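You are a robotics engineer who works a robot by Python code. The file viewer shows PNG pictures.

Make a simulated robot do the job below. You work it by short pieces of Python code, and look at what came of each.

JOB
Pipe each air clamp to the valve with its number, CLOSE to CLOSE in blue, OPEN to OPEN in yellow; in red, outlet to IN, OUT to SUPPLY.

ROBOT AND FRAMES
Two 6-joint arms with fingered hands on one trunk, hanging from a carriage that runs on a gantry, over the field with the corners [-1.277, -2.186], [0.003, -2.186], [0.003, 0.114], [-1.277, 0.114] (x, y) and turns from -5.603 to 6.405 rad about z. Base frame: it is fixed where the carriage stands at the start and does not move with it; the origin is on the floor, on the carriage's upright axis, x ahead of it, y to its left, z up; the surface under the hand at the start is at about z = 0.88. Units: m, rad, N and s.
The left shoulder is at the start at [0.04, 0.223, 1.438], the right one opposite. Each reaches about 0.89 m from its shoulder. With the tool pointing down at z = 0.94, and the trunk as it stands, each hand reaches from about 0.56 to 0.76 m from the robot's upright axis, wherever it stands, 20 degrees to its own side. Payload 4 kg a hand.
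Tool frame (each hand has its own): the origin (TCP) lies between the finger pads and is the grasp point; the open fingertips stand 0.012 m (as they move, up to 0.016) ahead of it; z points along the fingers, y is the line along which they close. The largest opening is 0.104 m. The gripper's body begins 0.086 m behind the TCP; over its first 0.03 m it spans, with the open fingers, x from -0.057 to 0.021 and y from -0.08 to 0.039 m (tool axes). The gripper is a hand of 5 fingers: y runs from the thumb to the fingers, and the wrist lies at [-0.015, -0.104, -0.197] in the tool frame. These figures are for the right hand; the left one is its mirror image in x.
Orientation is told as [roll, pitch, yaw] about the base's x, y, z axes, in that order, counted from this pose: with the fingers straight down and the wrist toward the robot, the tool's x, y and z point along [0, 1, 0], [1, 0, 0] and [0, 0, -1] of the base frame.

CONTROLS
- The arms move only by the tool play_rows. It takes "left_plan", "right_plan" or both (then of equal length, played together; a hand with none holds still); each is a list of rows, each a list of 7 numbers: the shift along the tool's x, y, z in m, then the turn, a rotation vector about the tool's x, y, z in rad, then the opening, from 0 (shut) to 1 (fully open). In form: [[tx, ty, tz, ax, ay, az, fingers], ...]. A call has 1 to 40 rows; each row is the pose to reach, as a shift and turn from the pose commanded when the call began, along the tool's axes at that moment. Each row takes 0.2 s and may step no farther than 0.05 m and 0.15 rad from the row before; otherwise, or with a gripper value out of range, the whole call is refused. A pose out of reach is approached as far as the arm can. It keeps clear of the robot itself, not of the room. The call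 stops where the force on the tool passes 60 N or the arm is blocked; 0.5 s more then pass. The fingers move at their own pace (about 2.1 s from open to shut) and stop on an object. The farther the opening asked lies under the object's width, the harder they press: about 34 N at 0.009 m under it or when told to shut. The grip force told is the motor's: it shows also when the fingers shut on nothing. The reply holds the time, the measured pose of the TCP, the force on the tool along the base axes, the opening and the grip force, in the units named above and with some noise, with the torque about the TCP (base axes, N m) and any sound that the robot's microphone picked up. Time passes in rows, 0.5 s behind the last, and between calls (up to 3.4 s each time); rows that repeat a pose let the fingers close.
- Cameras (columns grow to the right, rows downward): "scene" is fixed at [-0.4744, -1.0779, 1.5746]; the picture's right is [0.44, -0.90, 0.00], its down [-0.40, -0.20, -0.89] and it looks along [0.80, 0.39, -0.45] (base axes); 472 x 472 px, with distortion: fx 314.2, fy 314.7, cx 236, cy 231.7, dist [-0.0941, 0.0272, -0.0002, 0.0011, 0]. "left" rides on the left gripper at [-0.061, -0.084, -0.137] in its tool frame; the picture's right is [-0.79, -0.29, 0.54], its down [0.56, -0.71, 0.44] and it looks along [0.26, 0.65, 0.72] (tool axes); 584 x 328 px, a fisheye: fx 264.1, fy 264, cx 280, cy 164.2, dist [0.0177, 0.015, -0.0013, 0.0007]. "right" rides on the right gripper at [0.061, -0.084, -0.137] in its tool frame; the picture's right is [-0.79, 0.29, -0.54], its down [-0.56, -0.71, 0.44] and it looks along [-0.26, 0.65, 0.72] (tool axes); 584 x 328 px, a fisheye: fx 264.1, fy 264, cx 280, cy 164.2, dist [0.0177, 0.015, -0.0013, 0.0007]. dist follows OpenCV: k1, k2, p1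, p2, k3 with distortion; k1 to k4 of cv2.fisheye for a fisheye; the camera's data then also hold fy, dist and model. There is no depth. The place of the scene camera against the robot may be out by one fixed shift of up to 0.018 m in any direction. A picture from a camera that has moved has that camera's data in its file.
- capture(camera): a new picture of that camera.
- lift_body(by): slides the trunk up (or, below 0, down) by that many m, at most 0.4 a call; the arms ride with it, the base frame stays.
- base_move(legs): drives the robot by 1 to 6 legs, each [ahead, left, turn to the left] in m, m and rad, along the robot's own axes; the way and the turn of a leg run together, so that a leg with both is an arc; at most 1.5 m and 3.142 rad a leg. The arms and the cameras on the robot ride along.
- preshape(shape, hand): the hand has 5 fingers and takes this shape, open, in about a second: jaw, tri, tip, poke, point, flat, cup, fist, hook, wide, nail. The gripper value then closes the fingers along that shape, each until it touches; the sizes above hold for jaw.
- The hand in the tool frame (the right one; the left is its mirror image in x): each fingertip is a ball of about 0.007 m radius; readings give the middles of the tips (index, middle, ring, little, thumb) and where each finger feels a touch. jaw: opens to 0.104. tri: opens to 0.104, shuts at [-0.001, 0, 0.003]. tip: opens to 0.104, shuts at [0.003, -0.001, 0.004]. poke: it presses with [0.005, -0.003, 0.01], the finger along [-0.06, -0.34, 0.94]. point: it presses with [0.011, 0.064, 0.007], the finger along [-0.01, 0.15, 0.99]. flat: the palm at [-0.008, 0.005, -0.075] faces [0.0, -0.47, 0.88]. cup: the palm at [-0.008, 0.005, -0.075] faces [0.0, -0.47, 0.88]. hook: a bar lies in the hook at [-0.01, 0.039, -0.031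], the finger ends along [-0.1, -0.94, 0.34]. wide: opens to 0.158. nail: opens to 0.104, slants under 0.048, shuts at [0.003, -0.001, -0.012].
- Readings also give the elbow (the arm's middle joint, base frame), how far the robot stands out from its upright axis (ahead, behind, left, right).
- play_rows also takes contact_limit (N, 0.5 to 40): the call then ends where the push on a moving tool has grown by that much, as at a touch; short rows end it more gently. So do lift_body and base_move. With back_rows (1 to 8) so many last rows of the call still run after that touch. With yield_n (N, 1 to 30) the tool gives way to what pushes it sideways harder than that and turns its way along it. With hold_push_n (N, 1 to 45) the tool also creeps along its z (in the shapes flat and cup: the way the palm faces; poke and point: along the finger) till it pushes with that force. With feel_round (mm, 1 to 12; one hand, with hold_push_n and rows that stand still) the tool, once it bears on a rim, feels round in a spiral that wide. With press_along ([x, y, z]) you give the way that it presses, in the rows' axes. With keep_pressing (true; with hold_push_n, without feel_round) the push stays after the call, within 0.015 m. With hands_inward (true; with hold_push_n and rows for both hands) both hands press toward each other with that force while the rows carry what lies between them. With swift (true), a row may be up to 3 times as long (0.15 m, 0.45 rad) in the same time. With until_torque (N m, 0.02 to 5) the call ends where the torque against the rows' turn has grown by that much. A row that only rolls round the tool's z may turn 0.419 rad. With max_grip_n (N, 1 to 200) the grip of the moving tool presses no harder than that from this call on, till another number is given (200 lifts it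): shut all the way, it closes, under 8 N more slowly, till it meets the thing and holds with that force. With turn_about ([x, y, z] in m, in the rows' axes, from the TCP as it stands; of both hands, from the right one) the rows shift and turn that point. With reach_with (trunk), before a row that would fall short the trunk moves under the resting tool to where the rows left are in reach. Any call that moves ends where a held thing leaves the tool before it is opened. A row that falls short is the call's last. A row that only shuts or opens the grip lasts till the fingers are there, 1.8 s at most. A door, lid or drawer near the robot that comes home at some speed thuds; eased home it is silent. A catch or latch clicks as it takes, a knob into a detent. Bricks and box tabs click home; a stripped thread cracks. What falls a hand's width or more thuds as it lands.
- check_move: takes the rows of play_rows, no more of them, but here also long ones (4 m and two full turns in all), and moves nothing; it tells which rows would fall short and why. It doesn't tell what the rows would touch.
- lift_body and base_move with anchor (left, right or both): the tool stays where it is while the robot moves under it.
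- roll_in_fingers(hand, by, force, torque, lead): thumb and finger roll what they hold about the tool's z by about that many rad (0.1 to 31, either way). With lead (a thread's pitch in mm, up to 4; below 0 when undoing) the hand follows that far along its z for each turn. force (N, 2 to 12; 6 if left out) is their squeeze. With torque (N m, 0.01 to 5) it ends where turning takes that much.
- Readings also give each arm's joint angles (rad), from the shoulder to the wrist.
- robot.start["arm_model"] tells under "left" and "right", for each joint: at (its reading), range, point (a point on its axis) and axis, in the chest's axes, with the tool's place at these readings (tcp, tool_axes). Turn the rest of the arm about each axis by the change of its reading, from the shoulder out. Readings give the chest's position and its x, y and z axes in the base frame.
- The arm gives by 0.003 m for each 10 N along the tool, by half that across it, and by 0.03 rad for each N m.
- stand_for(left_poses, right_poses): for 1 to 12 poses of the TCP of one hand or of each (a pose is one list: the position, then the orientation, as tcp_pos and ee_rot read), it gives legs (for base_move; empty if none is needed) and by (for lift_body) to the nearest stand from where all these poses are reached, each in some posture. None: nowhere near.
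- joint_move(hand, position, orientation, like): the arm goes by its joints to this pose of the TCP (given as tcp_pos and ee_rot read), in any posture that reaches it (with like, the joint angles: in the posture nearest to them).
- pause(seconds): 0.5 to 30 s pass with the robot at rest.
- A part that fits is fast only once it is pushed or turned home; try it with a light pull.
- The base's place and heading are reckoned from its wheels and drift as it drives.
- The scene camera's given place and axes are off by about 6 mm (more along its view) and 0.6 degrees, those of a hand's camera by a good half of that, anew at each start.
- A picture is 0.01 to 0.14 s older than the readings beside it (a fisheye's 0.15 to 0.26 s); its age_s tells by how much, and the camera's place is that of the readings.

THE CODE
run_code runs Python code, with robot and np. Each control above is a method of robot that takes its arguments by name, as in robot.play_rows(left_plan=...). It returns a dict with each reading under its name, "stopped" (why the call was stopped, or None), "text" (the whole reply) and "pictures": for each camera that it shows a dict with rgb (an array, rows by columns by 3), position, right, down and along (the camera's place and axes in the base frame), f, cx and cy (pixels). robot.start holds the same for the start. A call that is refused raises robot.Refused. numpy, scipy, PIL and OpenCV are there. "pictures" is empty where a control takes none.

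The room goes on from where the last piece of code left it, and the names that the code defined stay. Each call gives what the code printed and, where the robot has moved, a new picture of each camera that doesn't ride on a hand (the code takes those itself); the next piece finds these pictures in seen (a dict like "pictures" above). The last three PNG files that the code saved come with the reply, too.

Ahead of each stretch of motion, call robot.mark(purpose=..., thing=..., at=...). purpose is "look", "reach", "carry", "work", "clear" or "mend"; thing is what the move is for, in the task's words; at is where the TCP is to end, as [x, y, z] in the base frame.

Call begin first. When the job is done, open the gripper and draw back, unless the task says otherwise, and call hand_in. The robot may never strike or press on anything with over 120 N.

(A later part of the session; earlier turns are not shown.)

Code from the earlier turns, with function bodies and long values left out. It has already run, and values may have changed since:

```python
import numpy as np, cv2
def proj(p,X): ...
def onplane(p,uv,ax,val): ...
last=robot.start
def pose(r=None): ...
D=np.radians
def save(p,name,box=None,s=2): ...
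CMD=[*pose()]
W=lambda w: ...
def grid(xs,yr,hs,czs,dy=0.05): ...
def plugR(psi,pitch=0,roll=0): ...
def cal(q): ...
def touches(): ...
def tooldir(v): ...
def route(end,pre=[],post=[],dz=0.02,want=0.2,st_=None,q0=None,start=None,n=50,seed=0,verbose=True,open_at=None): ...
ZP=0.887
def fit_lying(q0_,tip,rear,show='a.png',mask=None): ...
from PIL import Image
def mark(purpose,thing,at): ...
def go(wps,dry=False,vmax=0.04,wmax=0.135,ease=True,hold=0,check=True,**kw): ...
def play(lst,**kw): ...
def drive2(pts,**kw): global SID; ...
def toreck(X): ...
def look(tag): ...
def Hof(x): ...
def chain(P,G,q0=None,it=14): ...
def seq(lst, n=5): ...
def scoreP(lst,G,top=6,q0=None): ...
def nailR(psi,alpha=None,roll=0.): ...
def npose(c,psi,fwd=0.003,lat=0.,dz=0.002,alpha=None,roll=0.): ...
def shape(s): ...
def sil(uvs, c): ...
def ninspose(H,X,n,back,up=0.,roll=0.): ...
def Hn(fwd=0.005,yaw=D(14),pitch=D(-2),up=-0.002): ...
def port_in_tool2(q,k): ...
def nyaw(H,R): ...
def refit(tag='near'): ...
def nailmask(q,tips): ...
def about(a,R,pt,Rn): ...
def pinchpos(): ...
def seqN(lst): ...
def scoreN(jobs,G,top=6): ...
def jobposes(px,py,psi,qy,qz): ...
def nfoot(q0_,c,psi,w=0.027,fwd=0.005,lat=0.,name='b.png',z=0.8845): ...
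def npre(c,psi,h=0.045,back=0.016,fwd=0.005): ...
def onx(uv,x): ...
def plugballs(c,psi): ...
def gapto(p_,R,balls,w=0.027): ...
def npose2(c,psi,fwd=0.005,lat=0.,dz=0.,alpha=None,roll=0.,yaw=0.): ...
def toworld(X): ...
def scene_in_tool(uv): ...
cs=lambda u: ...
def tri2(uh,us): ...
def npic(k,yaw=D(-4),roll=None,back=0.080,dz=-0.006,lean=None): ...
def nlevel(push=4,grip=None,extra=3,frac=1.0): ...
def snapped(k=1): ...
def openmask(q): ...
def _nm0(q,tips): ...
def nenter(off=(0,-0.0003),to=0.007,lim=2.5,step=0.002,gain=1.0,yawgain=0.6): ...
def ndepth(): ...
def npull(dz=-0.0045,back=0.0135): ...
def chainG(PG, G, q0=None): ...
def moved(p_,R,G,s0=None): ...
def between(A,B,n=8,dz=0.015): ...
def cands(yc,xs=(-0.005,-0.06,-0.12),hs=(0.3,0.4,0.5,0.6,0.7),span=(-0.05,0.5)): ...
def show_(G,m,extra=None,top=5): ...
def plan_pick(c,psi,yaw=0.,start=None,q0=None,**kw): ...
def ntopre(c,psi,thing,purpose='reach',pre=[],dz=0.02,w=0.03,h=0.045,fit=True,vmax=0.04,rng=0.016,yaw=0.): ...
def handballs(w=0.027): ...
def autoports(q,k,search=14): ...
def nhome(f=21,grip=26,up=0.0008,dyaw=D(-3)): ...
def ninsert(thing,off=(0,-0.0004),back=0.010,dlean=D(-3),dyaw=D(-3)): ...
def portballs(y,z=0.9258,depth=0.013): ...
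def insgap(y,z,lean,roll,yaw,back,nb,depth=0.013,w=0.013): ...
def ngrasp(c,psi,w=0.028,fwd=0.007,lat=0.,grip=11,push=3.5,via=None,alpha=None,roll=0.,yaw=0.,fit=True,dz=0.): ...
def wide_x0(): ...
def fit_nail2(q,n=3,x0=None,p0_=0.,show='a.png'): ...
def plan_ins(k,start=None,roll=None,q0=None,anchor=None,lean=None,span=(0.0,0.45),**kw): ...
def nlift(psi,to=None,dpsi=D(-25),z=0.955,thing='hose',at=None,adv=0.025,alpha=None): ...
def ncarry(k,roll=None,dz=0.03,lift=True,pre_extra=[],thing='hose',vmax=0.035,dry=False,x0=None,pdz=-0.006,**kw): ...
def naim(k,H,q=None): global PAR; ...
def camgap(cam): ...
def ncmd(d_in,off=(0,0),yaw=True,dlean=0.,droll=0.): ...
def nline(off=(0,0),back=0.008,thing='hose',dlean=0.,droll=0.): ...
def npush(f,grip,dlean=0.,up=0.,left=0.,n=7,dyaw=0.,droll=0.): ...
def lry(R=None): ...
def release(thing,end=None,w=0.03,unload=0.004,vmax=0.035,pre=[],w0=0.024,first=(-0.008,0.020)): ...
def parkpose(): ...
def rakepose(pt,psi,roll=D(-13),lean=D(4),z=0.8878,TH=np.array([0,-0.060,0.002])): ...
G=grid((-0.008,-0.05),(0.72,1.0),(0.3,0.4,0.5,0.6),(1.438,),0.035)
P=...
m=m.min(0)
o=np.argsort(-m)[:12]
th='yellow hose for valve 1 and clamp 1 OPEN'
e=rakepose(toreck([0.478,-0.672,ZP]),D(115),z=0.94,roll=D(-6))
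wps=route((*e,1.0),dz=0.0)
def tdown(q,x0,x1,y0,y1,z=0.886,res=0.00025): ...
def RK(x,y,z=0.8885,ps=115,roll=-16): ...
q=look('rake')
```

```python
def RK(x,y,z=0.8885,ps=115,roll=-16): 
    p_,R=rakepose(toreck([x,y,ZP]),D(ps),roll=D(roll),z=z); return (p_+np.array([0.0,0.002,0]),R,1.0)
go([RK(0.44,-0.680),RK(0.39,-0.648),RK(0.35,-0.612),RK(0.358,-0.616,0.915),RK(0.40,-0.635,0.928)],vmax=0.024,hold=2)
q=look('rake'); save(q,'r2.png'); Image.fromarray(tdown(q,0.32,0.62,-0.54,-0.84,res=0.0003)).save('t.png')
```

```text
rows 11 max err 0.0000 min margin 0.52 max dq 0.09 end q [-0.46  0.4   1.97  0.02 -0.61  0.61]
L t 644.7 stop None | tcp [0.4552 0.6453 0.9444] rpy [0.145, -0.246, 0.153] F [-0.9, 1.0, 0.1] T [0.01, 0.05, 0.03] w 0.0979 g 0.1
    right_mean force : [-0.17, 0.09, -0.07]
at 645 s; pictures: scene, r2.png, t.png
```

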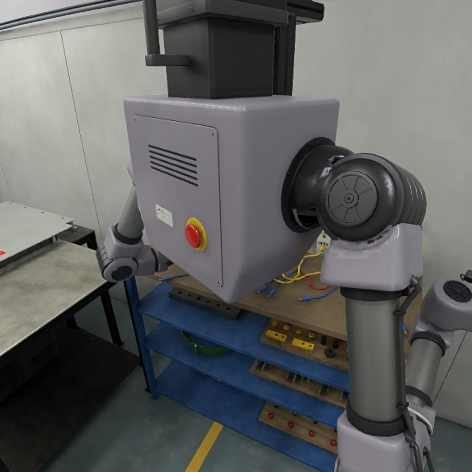

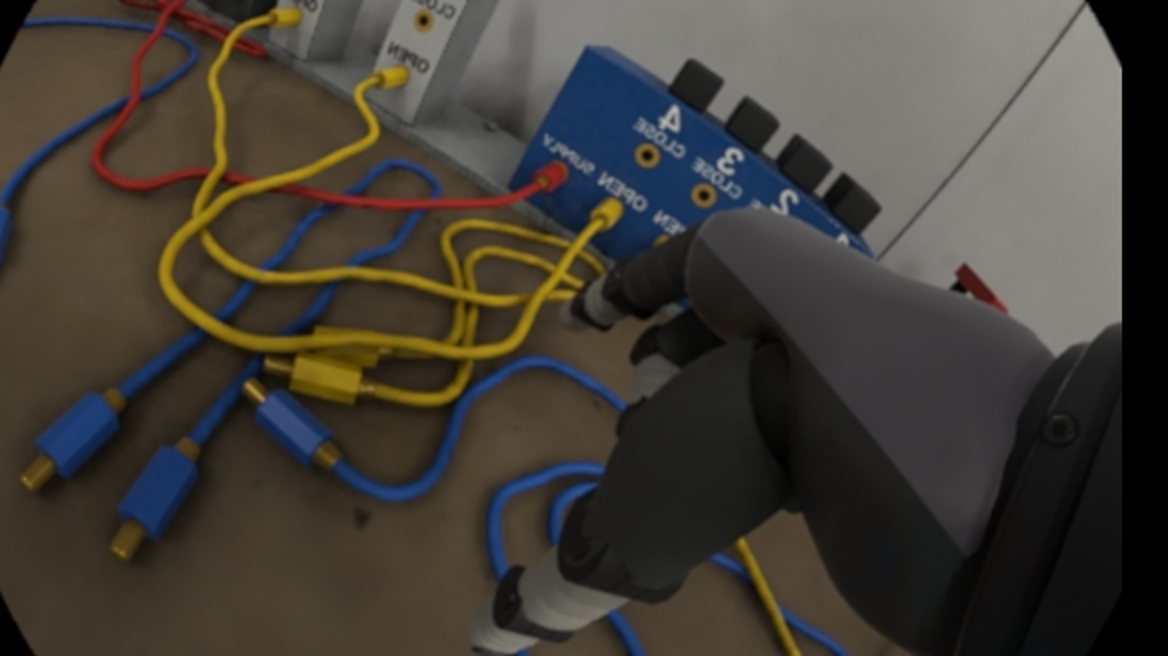

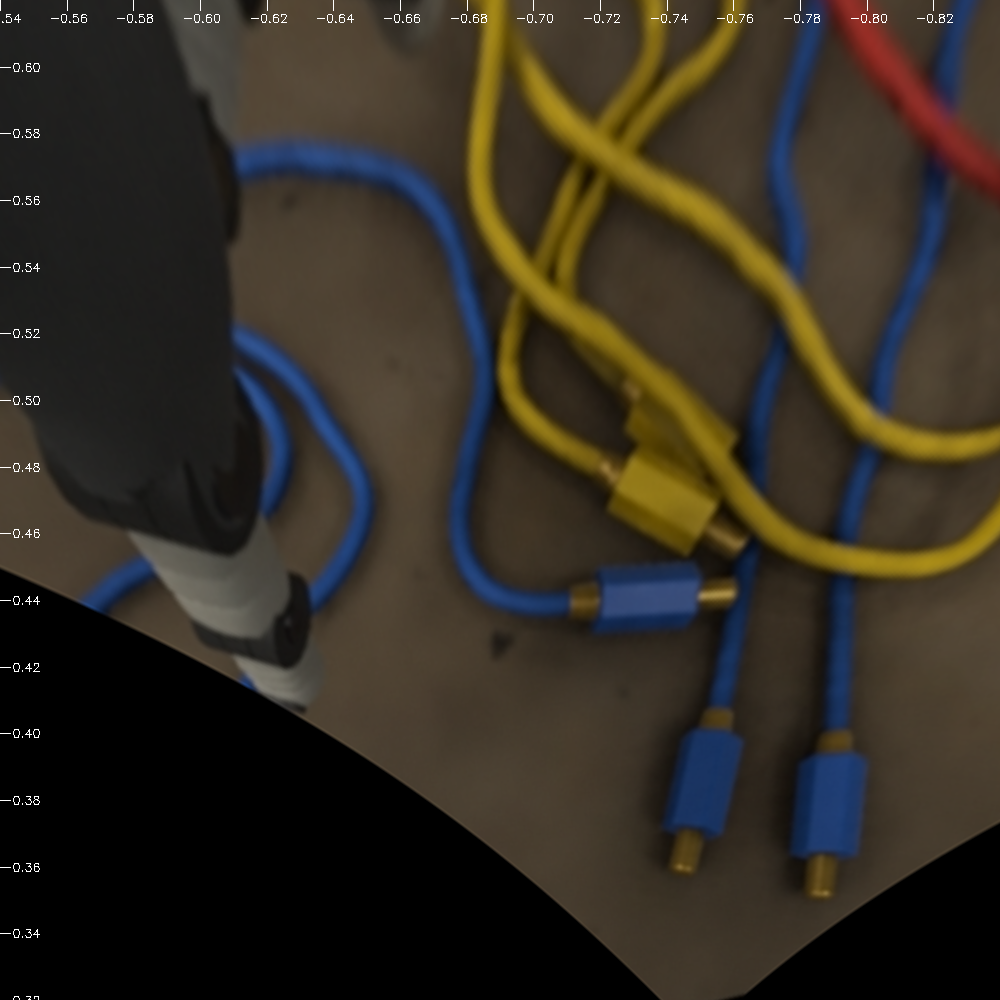

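```python
go([RK(0.45,-0.69,0.918),RK(0.457,-0.701,0.900),RK(0.456,-0.701),RK(0.425,-0.692),RK(0.383,-0.672),RK(0.386,-0.672,0.915),RK(0.40,-0.66,0.93,roll=-6)],vmax=0.024,hold=2)
q=look('rake'); save(q,'r2.png'); Image.fromarray(tdown(q,0.32,0.62,-0.54,-0.84,res=0.0003)).save('t.png')
```

```text
rows 12 max err 0.0000 min margin 0.53 max dq 0.18 end q [-0.32  0.29  1.98  0.09 -0.93  0.43]
L t 647.7 stop None | tcp [0.4575 0.6692 0.9352] rpy [0.094, -0.082, 0.158] F [-0.8, -0.1, 0.3] T [0.04, 0.01, -0.02] w 0.0968 g 0.1
    right_mean force : [0.17, -0.09, -0.44]
at 648 s; pictures: scene, r2.png, t.png
```

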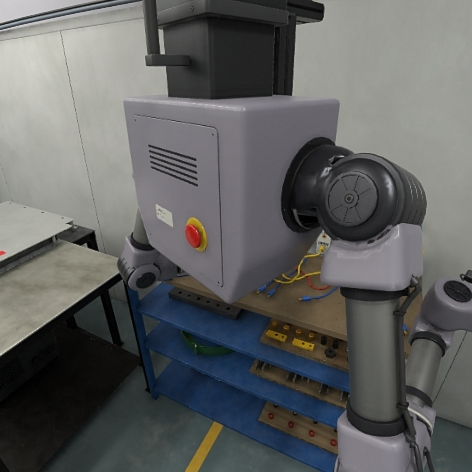

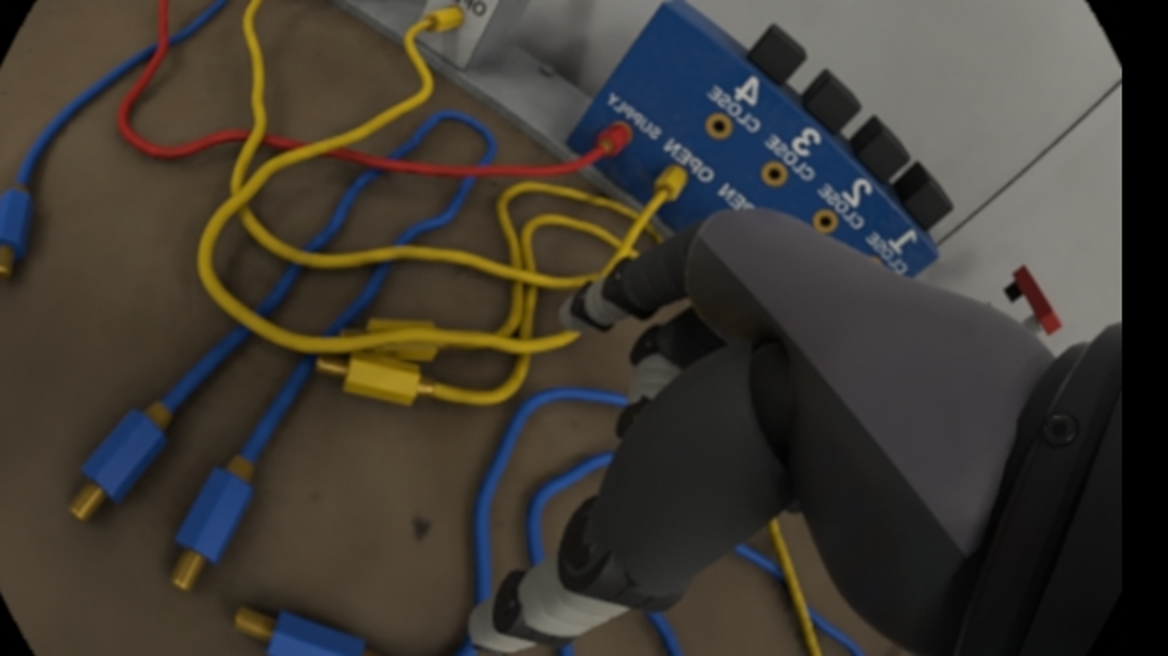

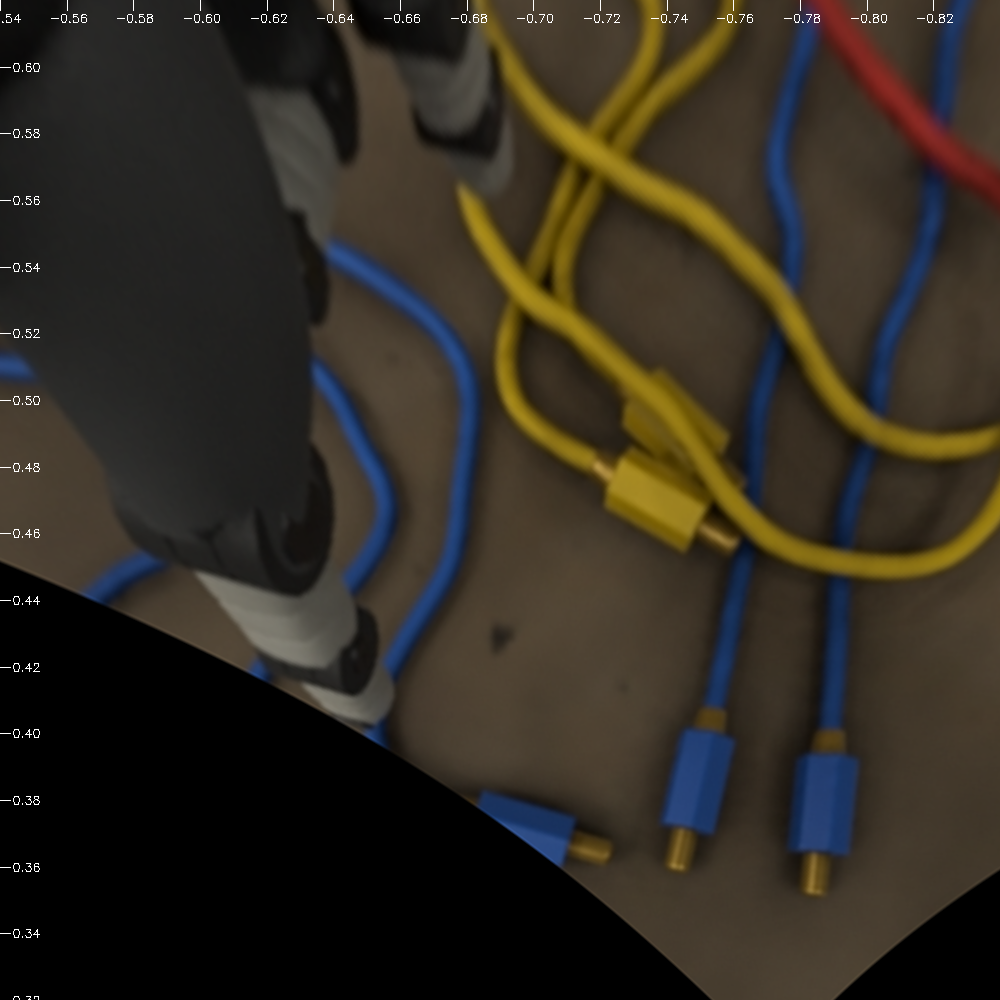

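```python
mark('work',th,RK(0.452,-0.668)[0])
go([RK(0.475,-0.70,0.92),RK(0.495,-0.710,0.905),RK(0.494,-0.709),RK(0.472,-0.690),RK(0.452,-0.667),RK(0.456,-0.670,0.908),RK(0.478,-0.71,0.9045),RK(0.505,-0.745,0.9035),RK(0.53,-0.778,0.899),RK(0.535,-0.79,0.899),RK(0.52,-0.775,0.925)],vmax=0.022,hold=2)
q=look('rake'); save(q,'r2.png'); Image.fromarray(tdown(q,0.40,0.70,-0.62,-0.92,res=0.0003)).save('t.png')
```

```text
rows 20 max err 0.0000 min margin 0.41 max dq 0.09 end q [ 0.07  0.03  1.6  -0.07 -0.76  0.31]
L t 652.9 stop None | tcp [0.5749 0.7846 0.9418] rpy [0.146, -0.243, 0.152] F [0.0, -0.0, -0.3] T [-0.0, -0.02, 0.02] w 0.1029 g 0.0
    right_mean force : [-0.13, 0.46, 0.07]
at 653 s; pictures: scene, r2.png, t.png
```

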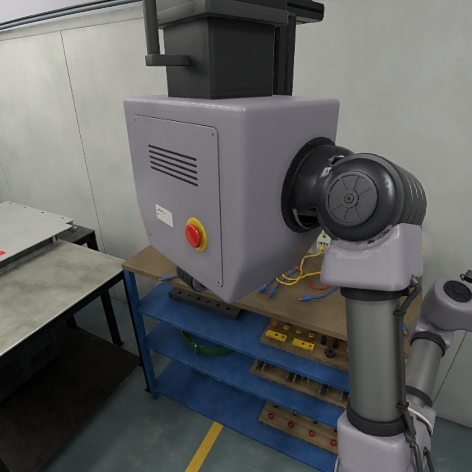

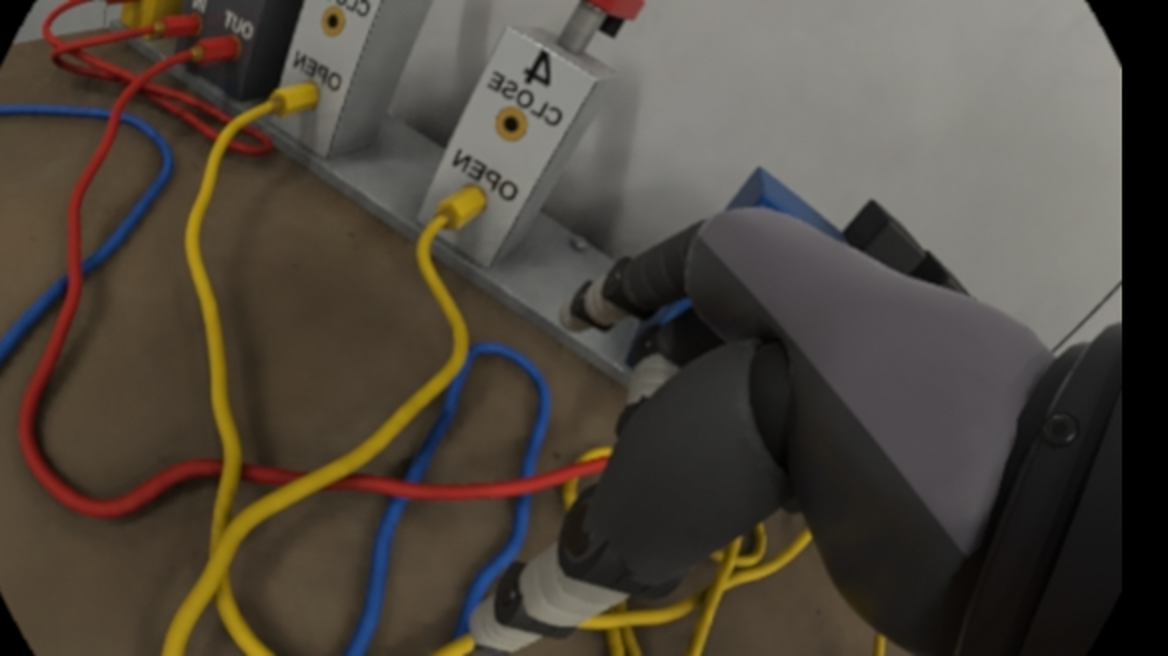

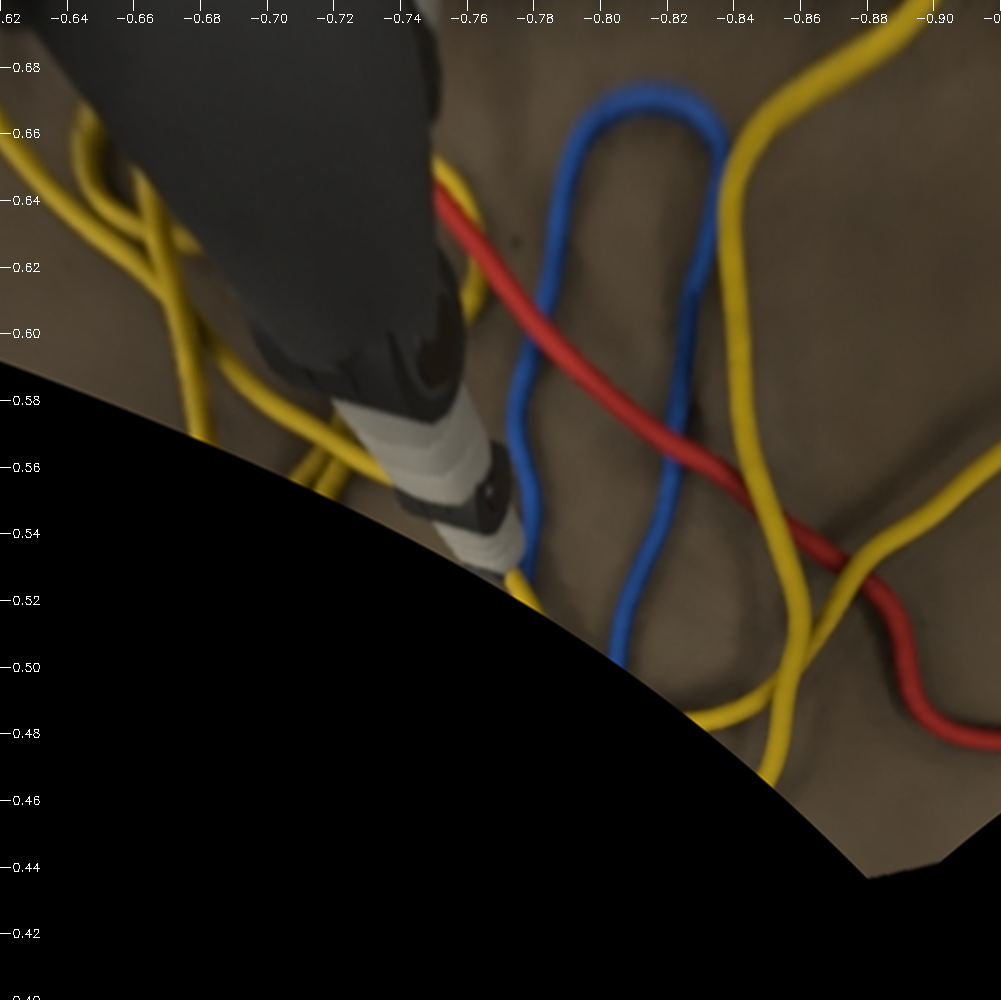

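```python
c=toreck([0.4876,-0.7413,ZP]); psi=D(135)
q=ntopre(c,psi,th,dz=0.005,fit=False,h=0.05); Image.fromarray(tdown(q,0.34,0.64,-0.60,-0.90,res=0.0003)).save('t.png')
```

```text
route [-0.   -0.01  0.22 -0.   -0.01  0.04] q min 0.43 len 0.10 rows 11 clear 0.106
rows 11 max err 0.0000 min margin 0.43 max dq 0.15 end q [-0.01  0.29  1.76  0.49 -1.16 -0.03]
L t 656.0 stop None | tcp [0.5048 0.7278 0.9281] rpy [0.169, 0.044, 0.511] F [-0.1, 0.2, 0.3] T [-0.02, 0.0, -0.01] w 0.0358 g 3.9
    right_mean force : [-0.23, -0.04, -0.29]
at 656 s; pictures: scene, r2.png, t.png
```

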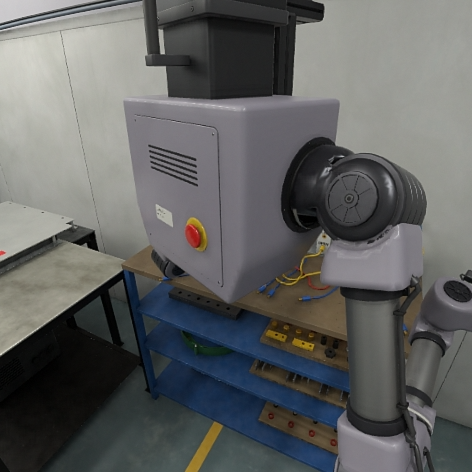

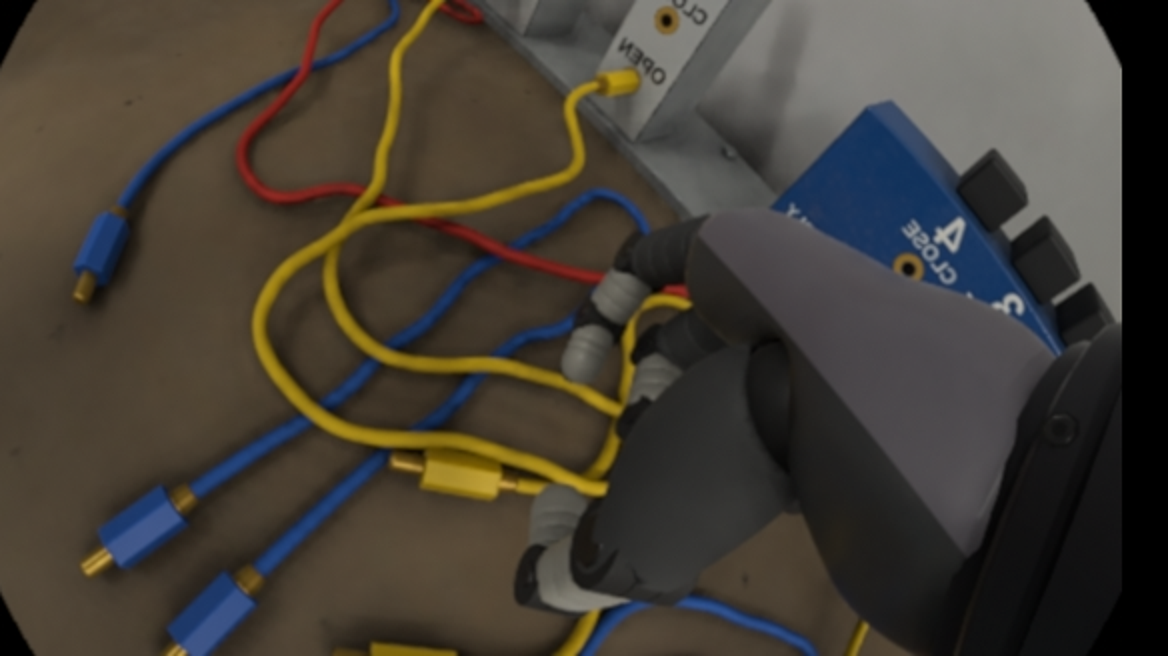

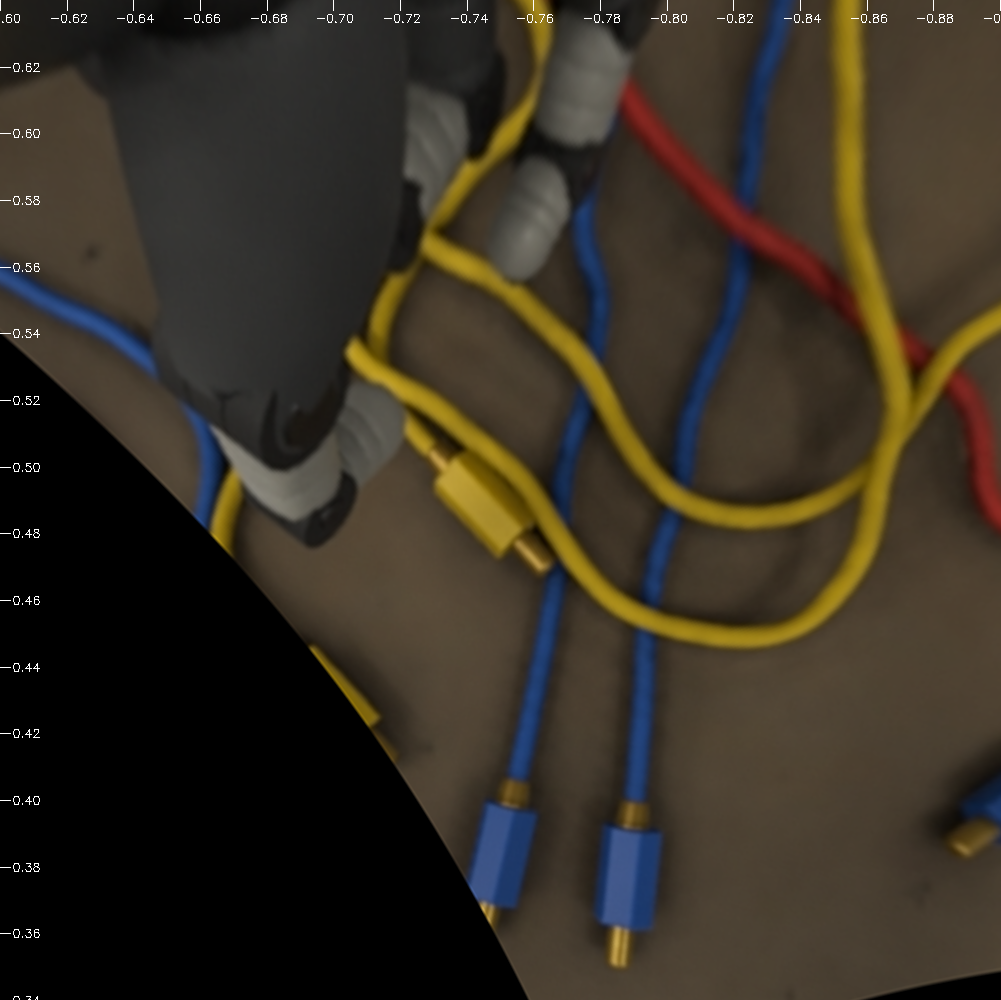

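```python
K_=dict(ps=150,roll=-18)
mark('work','piped hose lying on the yellow plug',RK(0.535,-0.80,0.8945,**K_)[0])
pg,Rg=npre(c,psi,0.05)
go([RK(0.535,-0.662,0.925,**K_),RK(0.547,-0.663,0.903,**K_),RK(0.547,-0.668,0.8945,**K_),RK(0.54,-0.74,0.8945,**K_),RK(0.533,-0.805,0.8945,**K_),RK(0.528,-0.795,0.925,**K_),(pg,Rg,W(0.03))],vmax=0.025,hold=3)
q=look('pre'); save(q,'r2.png'); Image.fromarray(tdown(q,0.34,0.64,-0.60,-0.90,res=0.0003)).save('t.png')
```

```text
rows 25 max err 0.0000 min margin 0.54 max dq 0.12 end q [-0.01  0.29  1.76  0.49 -1.16 -0.03]
L t 662.1 stop None | tcp [0.5041 0.7268 0.9266] rpy [0.166, 0.044, 0.508] F [0.0, -0.2, -0.2] T [0.02, 0.04, 0.03] w 0.0294 g 0.1
    right_mean force : [0.12, 0.31, -0.04]
at 662 s; pictures: scene, r2.png, t.png
```

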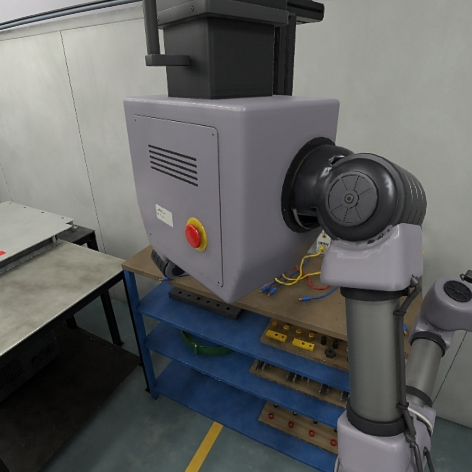

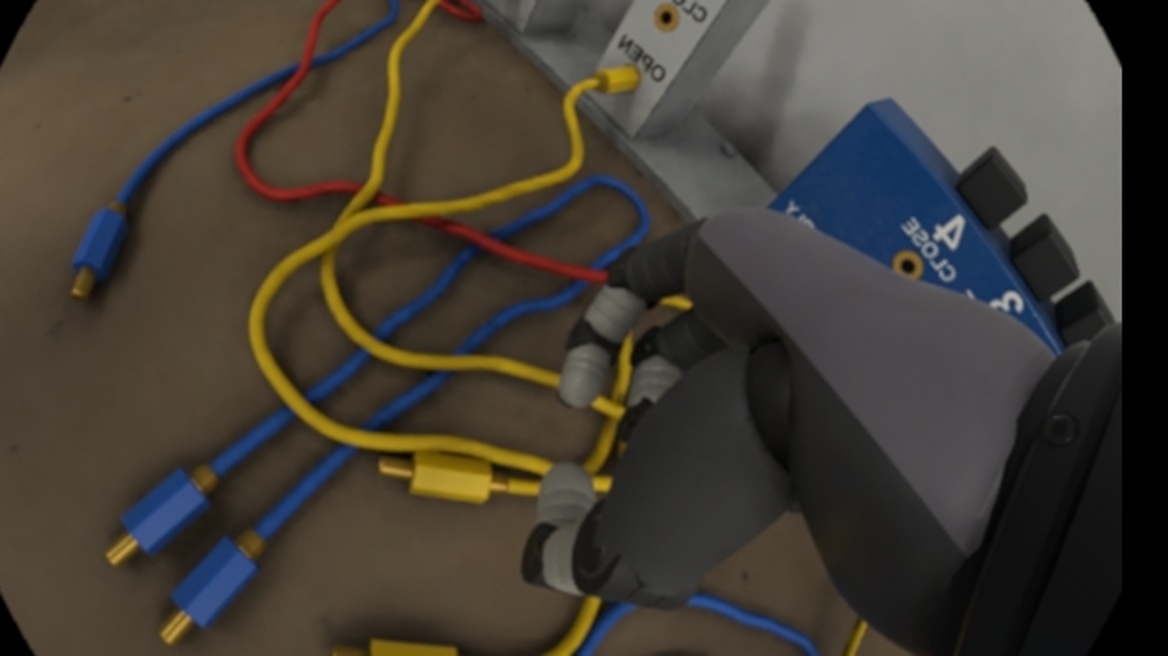

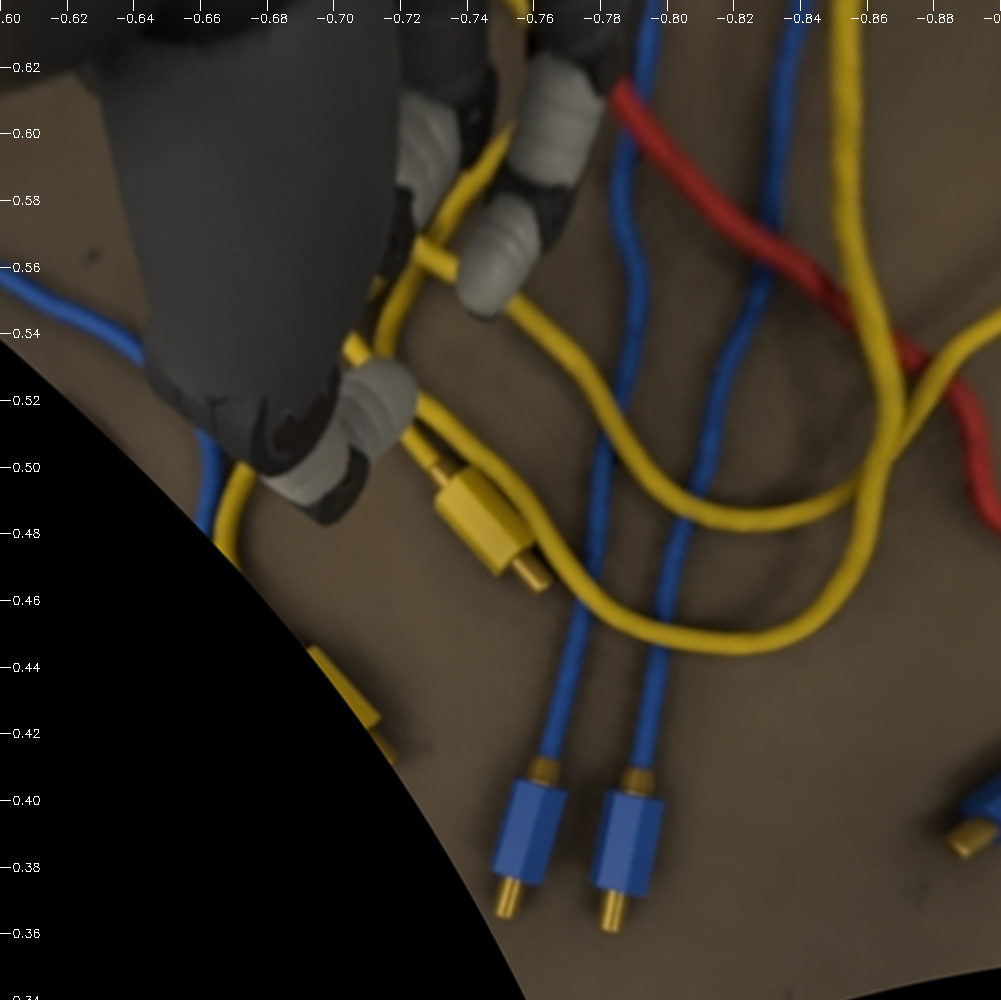

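```python
c,psi=fit_lying(q,(381/2,466/2),(492/2,481/2)); nfoot(q,c,psi); save(q,'s.png',(170,195,320,275),8)
qc=cal(q); B=plugR(psi)
for u in [(400,441),(430,442),(460,446),(490,454),(520,461)]:
    print(u,[np.round((onplane(qc,np.array(u)/2,2,z_)-c)@B*1000,1).tolist() for z_ in (0.883,0.888,0.893)])
cA,psA=fit_lying(q,(335/2,655/2),(457/2,662/2),show=None)
```

```text
lying [0.4813 0.7447] dz 0.0 psi,pitch,roll [138.1  -0.1  30.2] rms 10.1
(400, 441) [[19.4, -11.7, -4.0], [19.8, -10.0, 1.0], [20.3, -8.3, 6.0]]
(430, 442) [[7.8, -13.4, -4.0], [8.5, -11.7, 1.0], [9.2, -9.9, 6.0]]
(460, 446) [[-4.2, -13.9, -4.0], [-3.2, -12.1, 1.0], [-2.2, -10.4, 6.0]]
(490, 454) [[-16.7, -12.6, -4.0], [-15.3, -10.8, 1.0], [-14.0, -9.1, 6.0]]
(520, 461) [[-29.4, -11.5, -4.0], [-27.7, -9.8, 1.0], [-26.0, -8.1, 6.0]]
lying [0.428  0.6981] dz -0.0 psi,pitch,roll [137.1  -0.   25. ] rms 2.6
at 662 s; pictures: a.png, b.png, s.png
```

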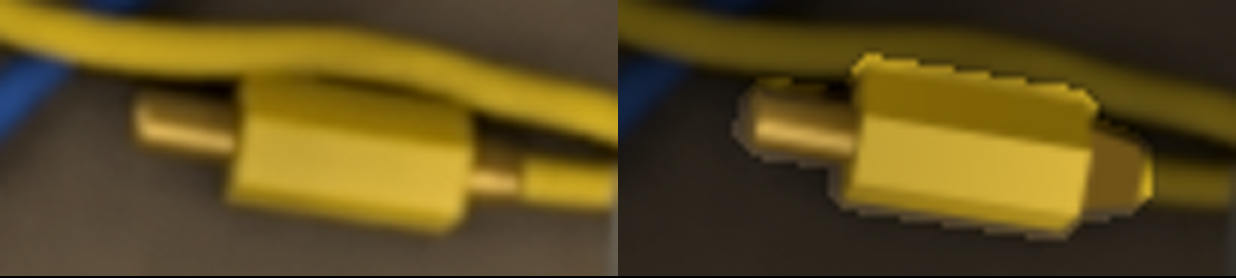

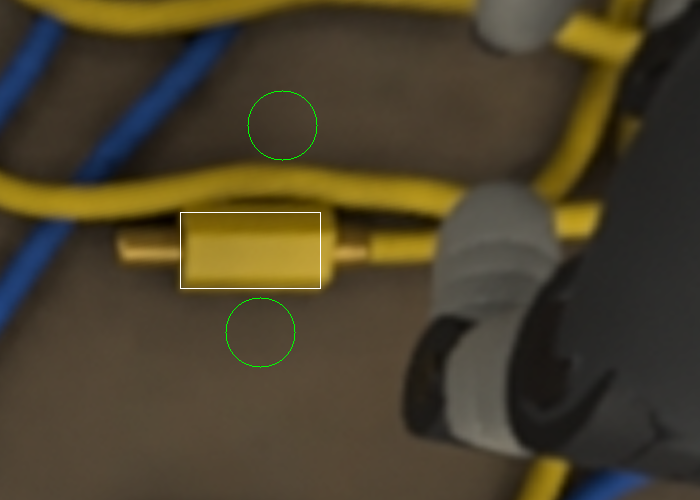

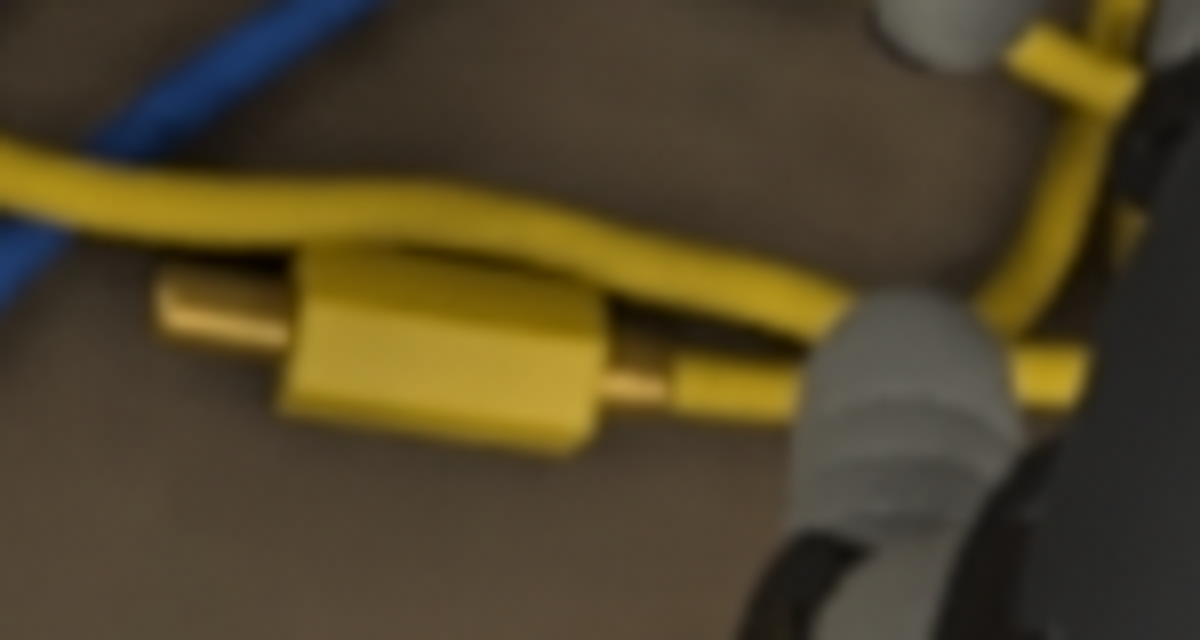

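```python
tI=np.array([0.008,0.0178,-0.0117]); tT=np.array([0.0,-0.0205,-0.0128])
for ro in (-10,-12,-13,-14):
    Rg=nailR(psi,D(14),D(ro)); g=np.r_[c[:2],0.8942]+B@[-0.0095,-0.0135,0]-Rg@tI; print(ro,(g+Rg@tT-c)@B*1000,(g+Rg@np.array([-0.0063,-0.0415,-0.0125]))[2])
Rg=nailR(psi,D(14),D(-12)); g=np.r_[c[:2],0.8942]+B@[-0.0095,-0.0135,0]-Rg@tI; off=CMD[0]-pose()[0]; off[2]=0; g=g+off*0.5
mark('reach',th,g); go([(g+[0,0,0.016],Rg,W(0.024)),(g,Rg,W(0.023))],vmax=0.015,wmax=0.12,hold=1); touches()
q=look('down'); save(q,'r2.png'); save(q,'s.png',(190,150,340,270),7)
```

```text
-10 [-6.9845 25.2344  2.1574] 0.8850008171852117
-12 [-6.9845 25.0348  0.8087] 0.8829032889464783
-13 [-6.9845 24.9174  0.1371] 0.8818595269644428
-14 [-6.9845 24.7883 -0.5323] 0.8808195240100387
rows 6 max err 0.0000 min margin 0.70 max dq 0.11 end q [-0.11  0.33  1.65  0.8  -0.83 -0.26]
L t 663.6 stop None | tcp [0.4871 0.7368 0.8786] rpy [0.29, -0.136, 0.565] F [0.3, 0.5, 1.3] T [-0.01, 0.01, -0.0] w 0.0223 g 0.1
tips tool [ 0.007   0.0176 -0.0122  0.0006 -0.0194 -0.0131] world [0.4985 0.7479 0.8946 0.4711 0.7229 0.8886]
at 664 s; pictures: scene, r2.png, s.png
```

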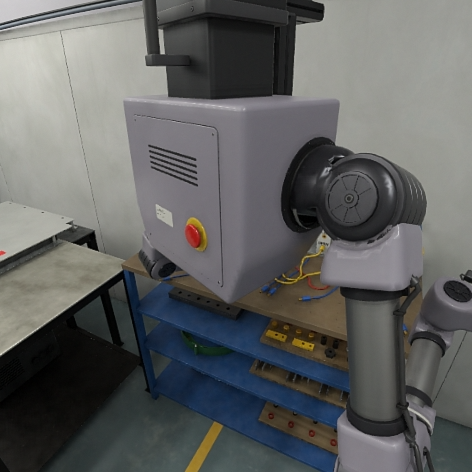

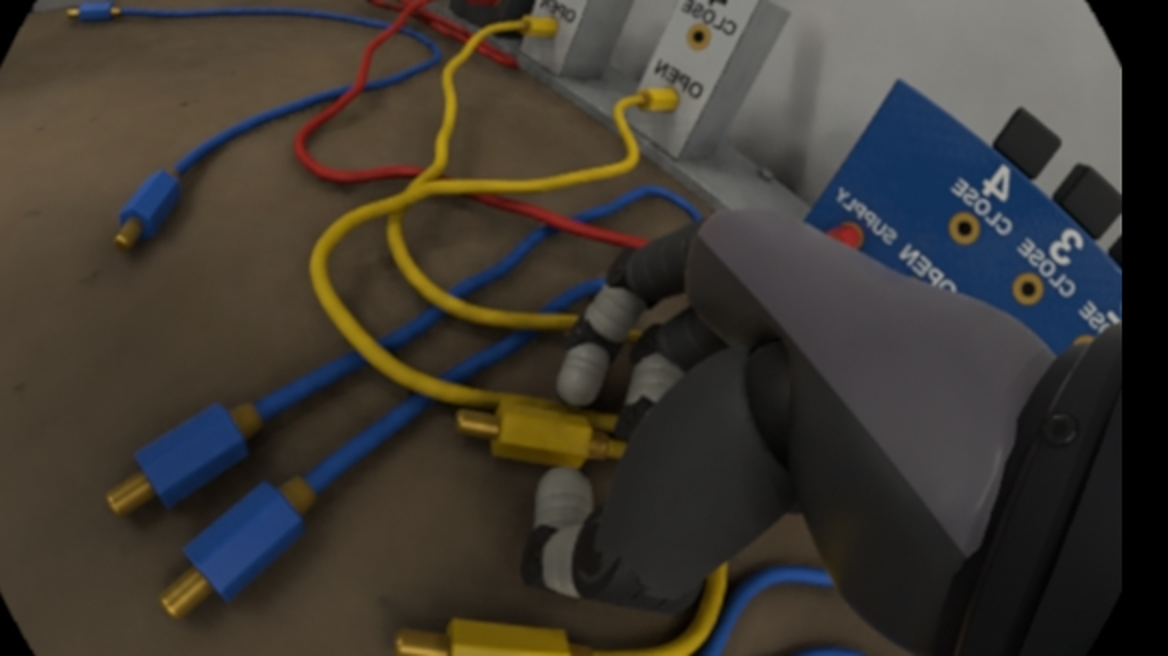

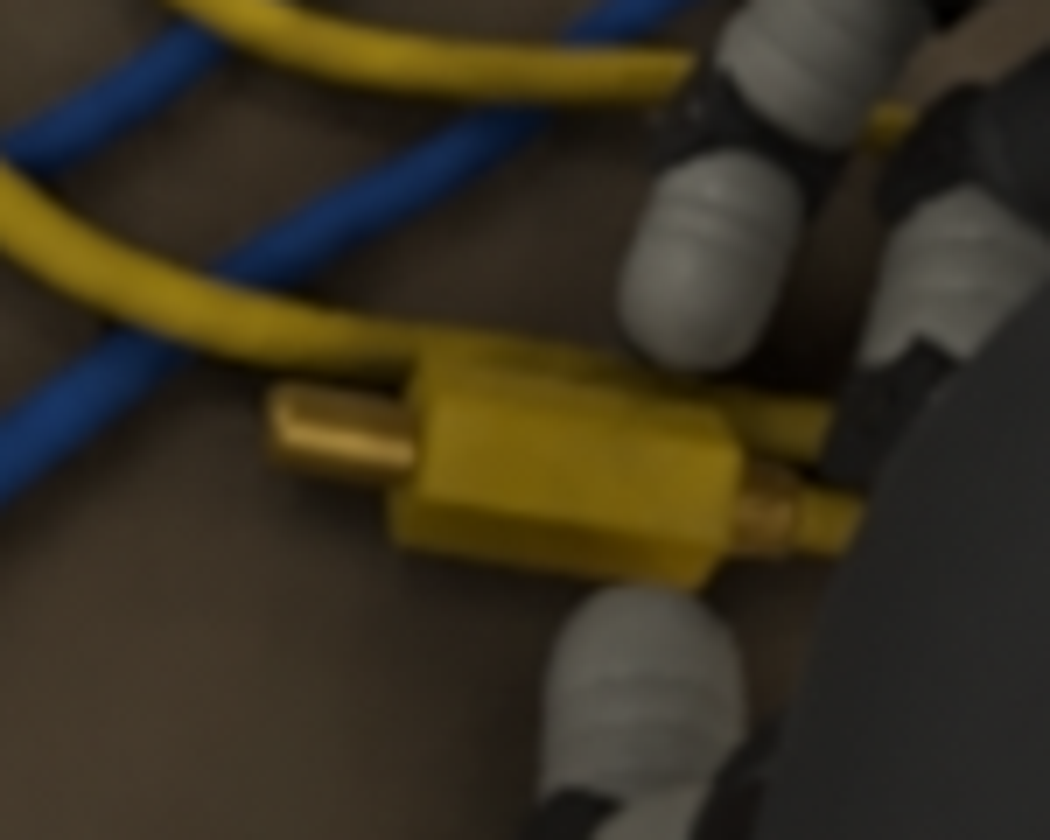

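```python
c1,ps1=fit_lying(q,(459/2,420/2),(590/2,446/2),show=None); print((c1-c)@B*1000)
a,R=CMD[0].copy(),CMD[1].copy(); dl=B[:,1]*0.002+B[:,0]*0.0015
play([(a+dl*0.5,R,W(0.023))]+[(a+dl,R,0.0)]*5,max_grip_n=11,hold_push_n=4,press_along=tooldir([0,0,-1]))
if last['right_grip_force']<2.4: play([(CMD[0].copy(),CMD[1].copy(),0.0)]*3)
touches(); q=look('shut'); save(q,'r2.png'); H=fit_nail2(q,p0_=D(-14))
```

```text
lying [0.4792 0.7432] dz -0.5 psi,pitch,roll [139.5   0.5  29.3] rms 4.2
[ 0.5847  2.5003 -0.5074]
L t 665.3 stop None | tcp [0.4852 0.7371 0.8781] rpy [0.29, -0.138, 0.563] F [2.2, 1.1, 3.8] T [0.03, 0.0, 0.02] w 0.0108 g 4.8
    right_mean force : [1.11, 0.27, 2.95]
tips tool [ 0.0067  0.0102 -0.0121 -0.     -0.0139 -0.0142] world [0.4906 0.744  0.8929 0.4741 0.7253 0.8897]
  touch 0 [0.0053, 0.0066, -0.0098] rel [-0.0014 -0.0036  0.0023] world [0.4882 0.7417 0.8898]
  touch 4 [0.0017, -0.0091, -0.0109] rel [0.0017 0.0048 0.0033] world [0.4771 0.7302 0.8877]
in pinch fwd,lat,up [ 7.8 -1.4 -3.3] yaw,pitch,roll [ 19.1 -11.3  43.6] rms 4.6 tip [ 35.6 -11.5  -3.1]
at 665 s; pictures: scene, r2.png, a.png
```

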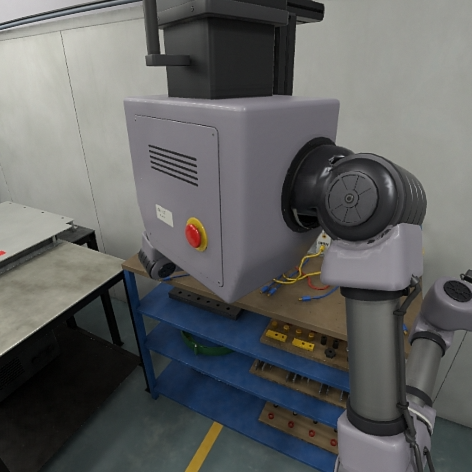

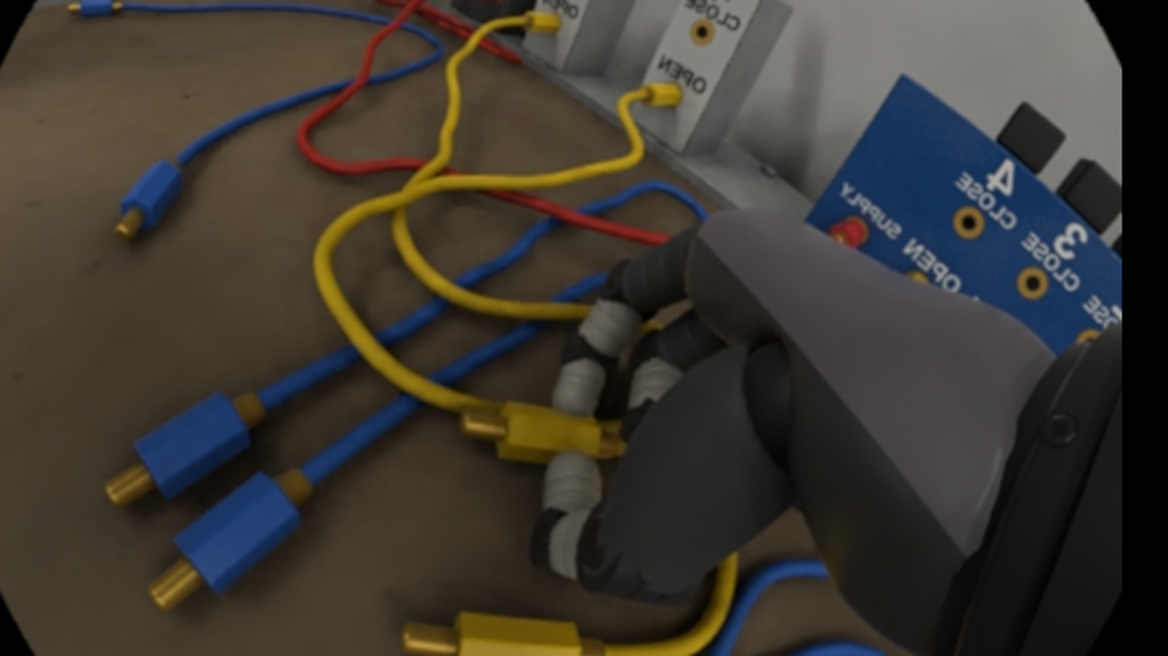

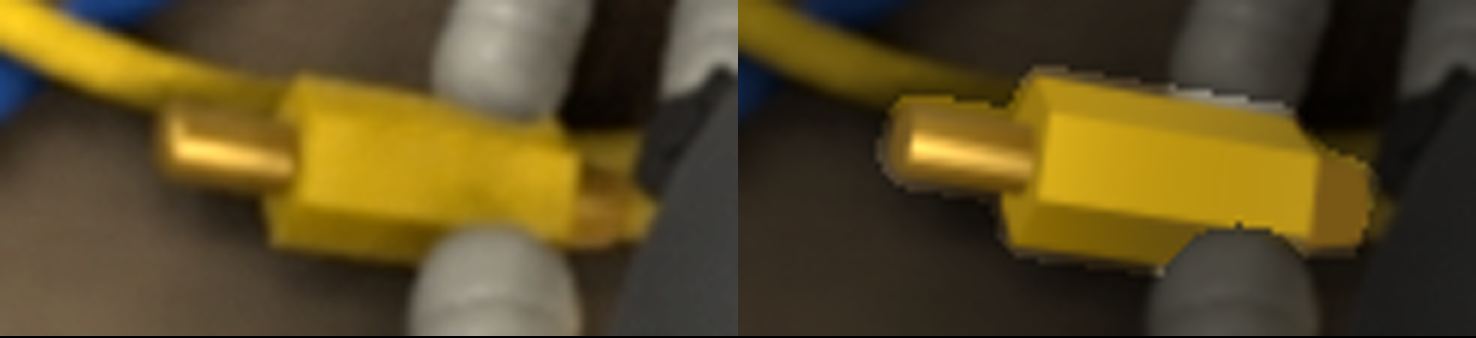

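```python
k='c1O'; th='yellow hose for clamp 1 OPEN'
nlift(psi,to=(0.485,0.685),dpsi=D(-30),z=0.93,thing=th,at=npic(k)[0],alpha=D(14))
q=look('lifted'); save(q,'r2.png'); H=fit_nail2(q,x0=H['x']); g=plan_ins(k,span=(0.0,0.45))
```

```text
rows 7 max err 0.0000 min margin 0.69 max dq 0.19 end q [-0.15  0.31  1.82  0.25 -1.04  0.52]
L t 667.2 stop None | tcp [0.4884 0.6831 0.9167] rpy [0.236, 0.069, 0.05] F [-0.4, -0.0, -0.2] T [-0.0, 0.02, 0.05] w 0.0092 g 10.8
tips tool [ 0.0071  0.0105 -0.0119 -0.     -0.0139 -0.0142] world [0.4996 0.6878 0.9292 0.4757 0.6791 0.9314]
  touch 0 [0.0041, 0.0057, -0.0065] rel [-0.003  -0.0048  0.0054] world [0.4945 0.6859 0.9236]
  touch 4 [0.003, -0.0089, -0.0081] rel [0.003  0.005  0.0061] world [0.4801 0.6837 0.9259]
in pinch fwd,lat,up [ 7.  -0.4 -5.9] yaw,pitch,roll [18.2 -2.3 37. ] rms 6.1 tip [ 35.9 -12.   -5.8]
   [-0.005   0.6554  0.6     1.438 ] q 0.32 sc 0.23
   [-0.005   0.6904  0.6     1.438 ] q 0.31 sc 0.22
   [-0.005   0.7254  0.6     1.438 ] q 0.30 sc 0.20
   [-0.005   0.6204  0.6     1.438 ] q 0.30 sc 0.20
   [-0.005   0.6554  0.7     1.438 ] q 0.33 sc 0.20
   here -0.38
   hand after drive [0.5561 0.6165 0.9181]
at 667 s; pictures: scene, r2.png, a.png
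```

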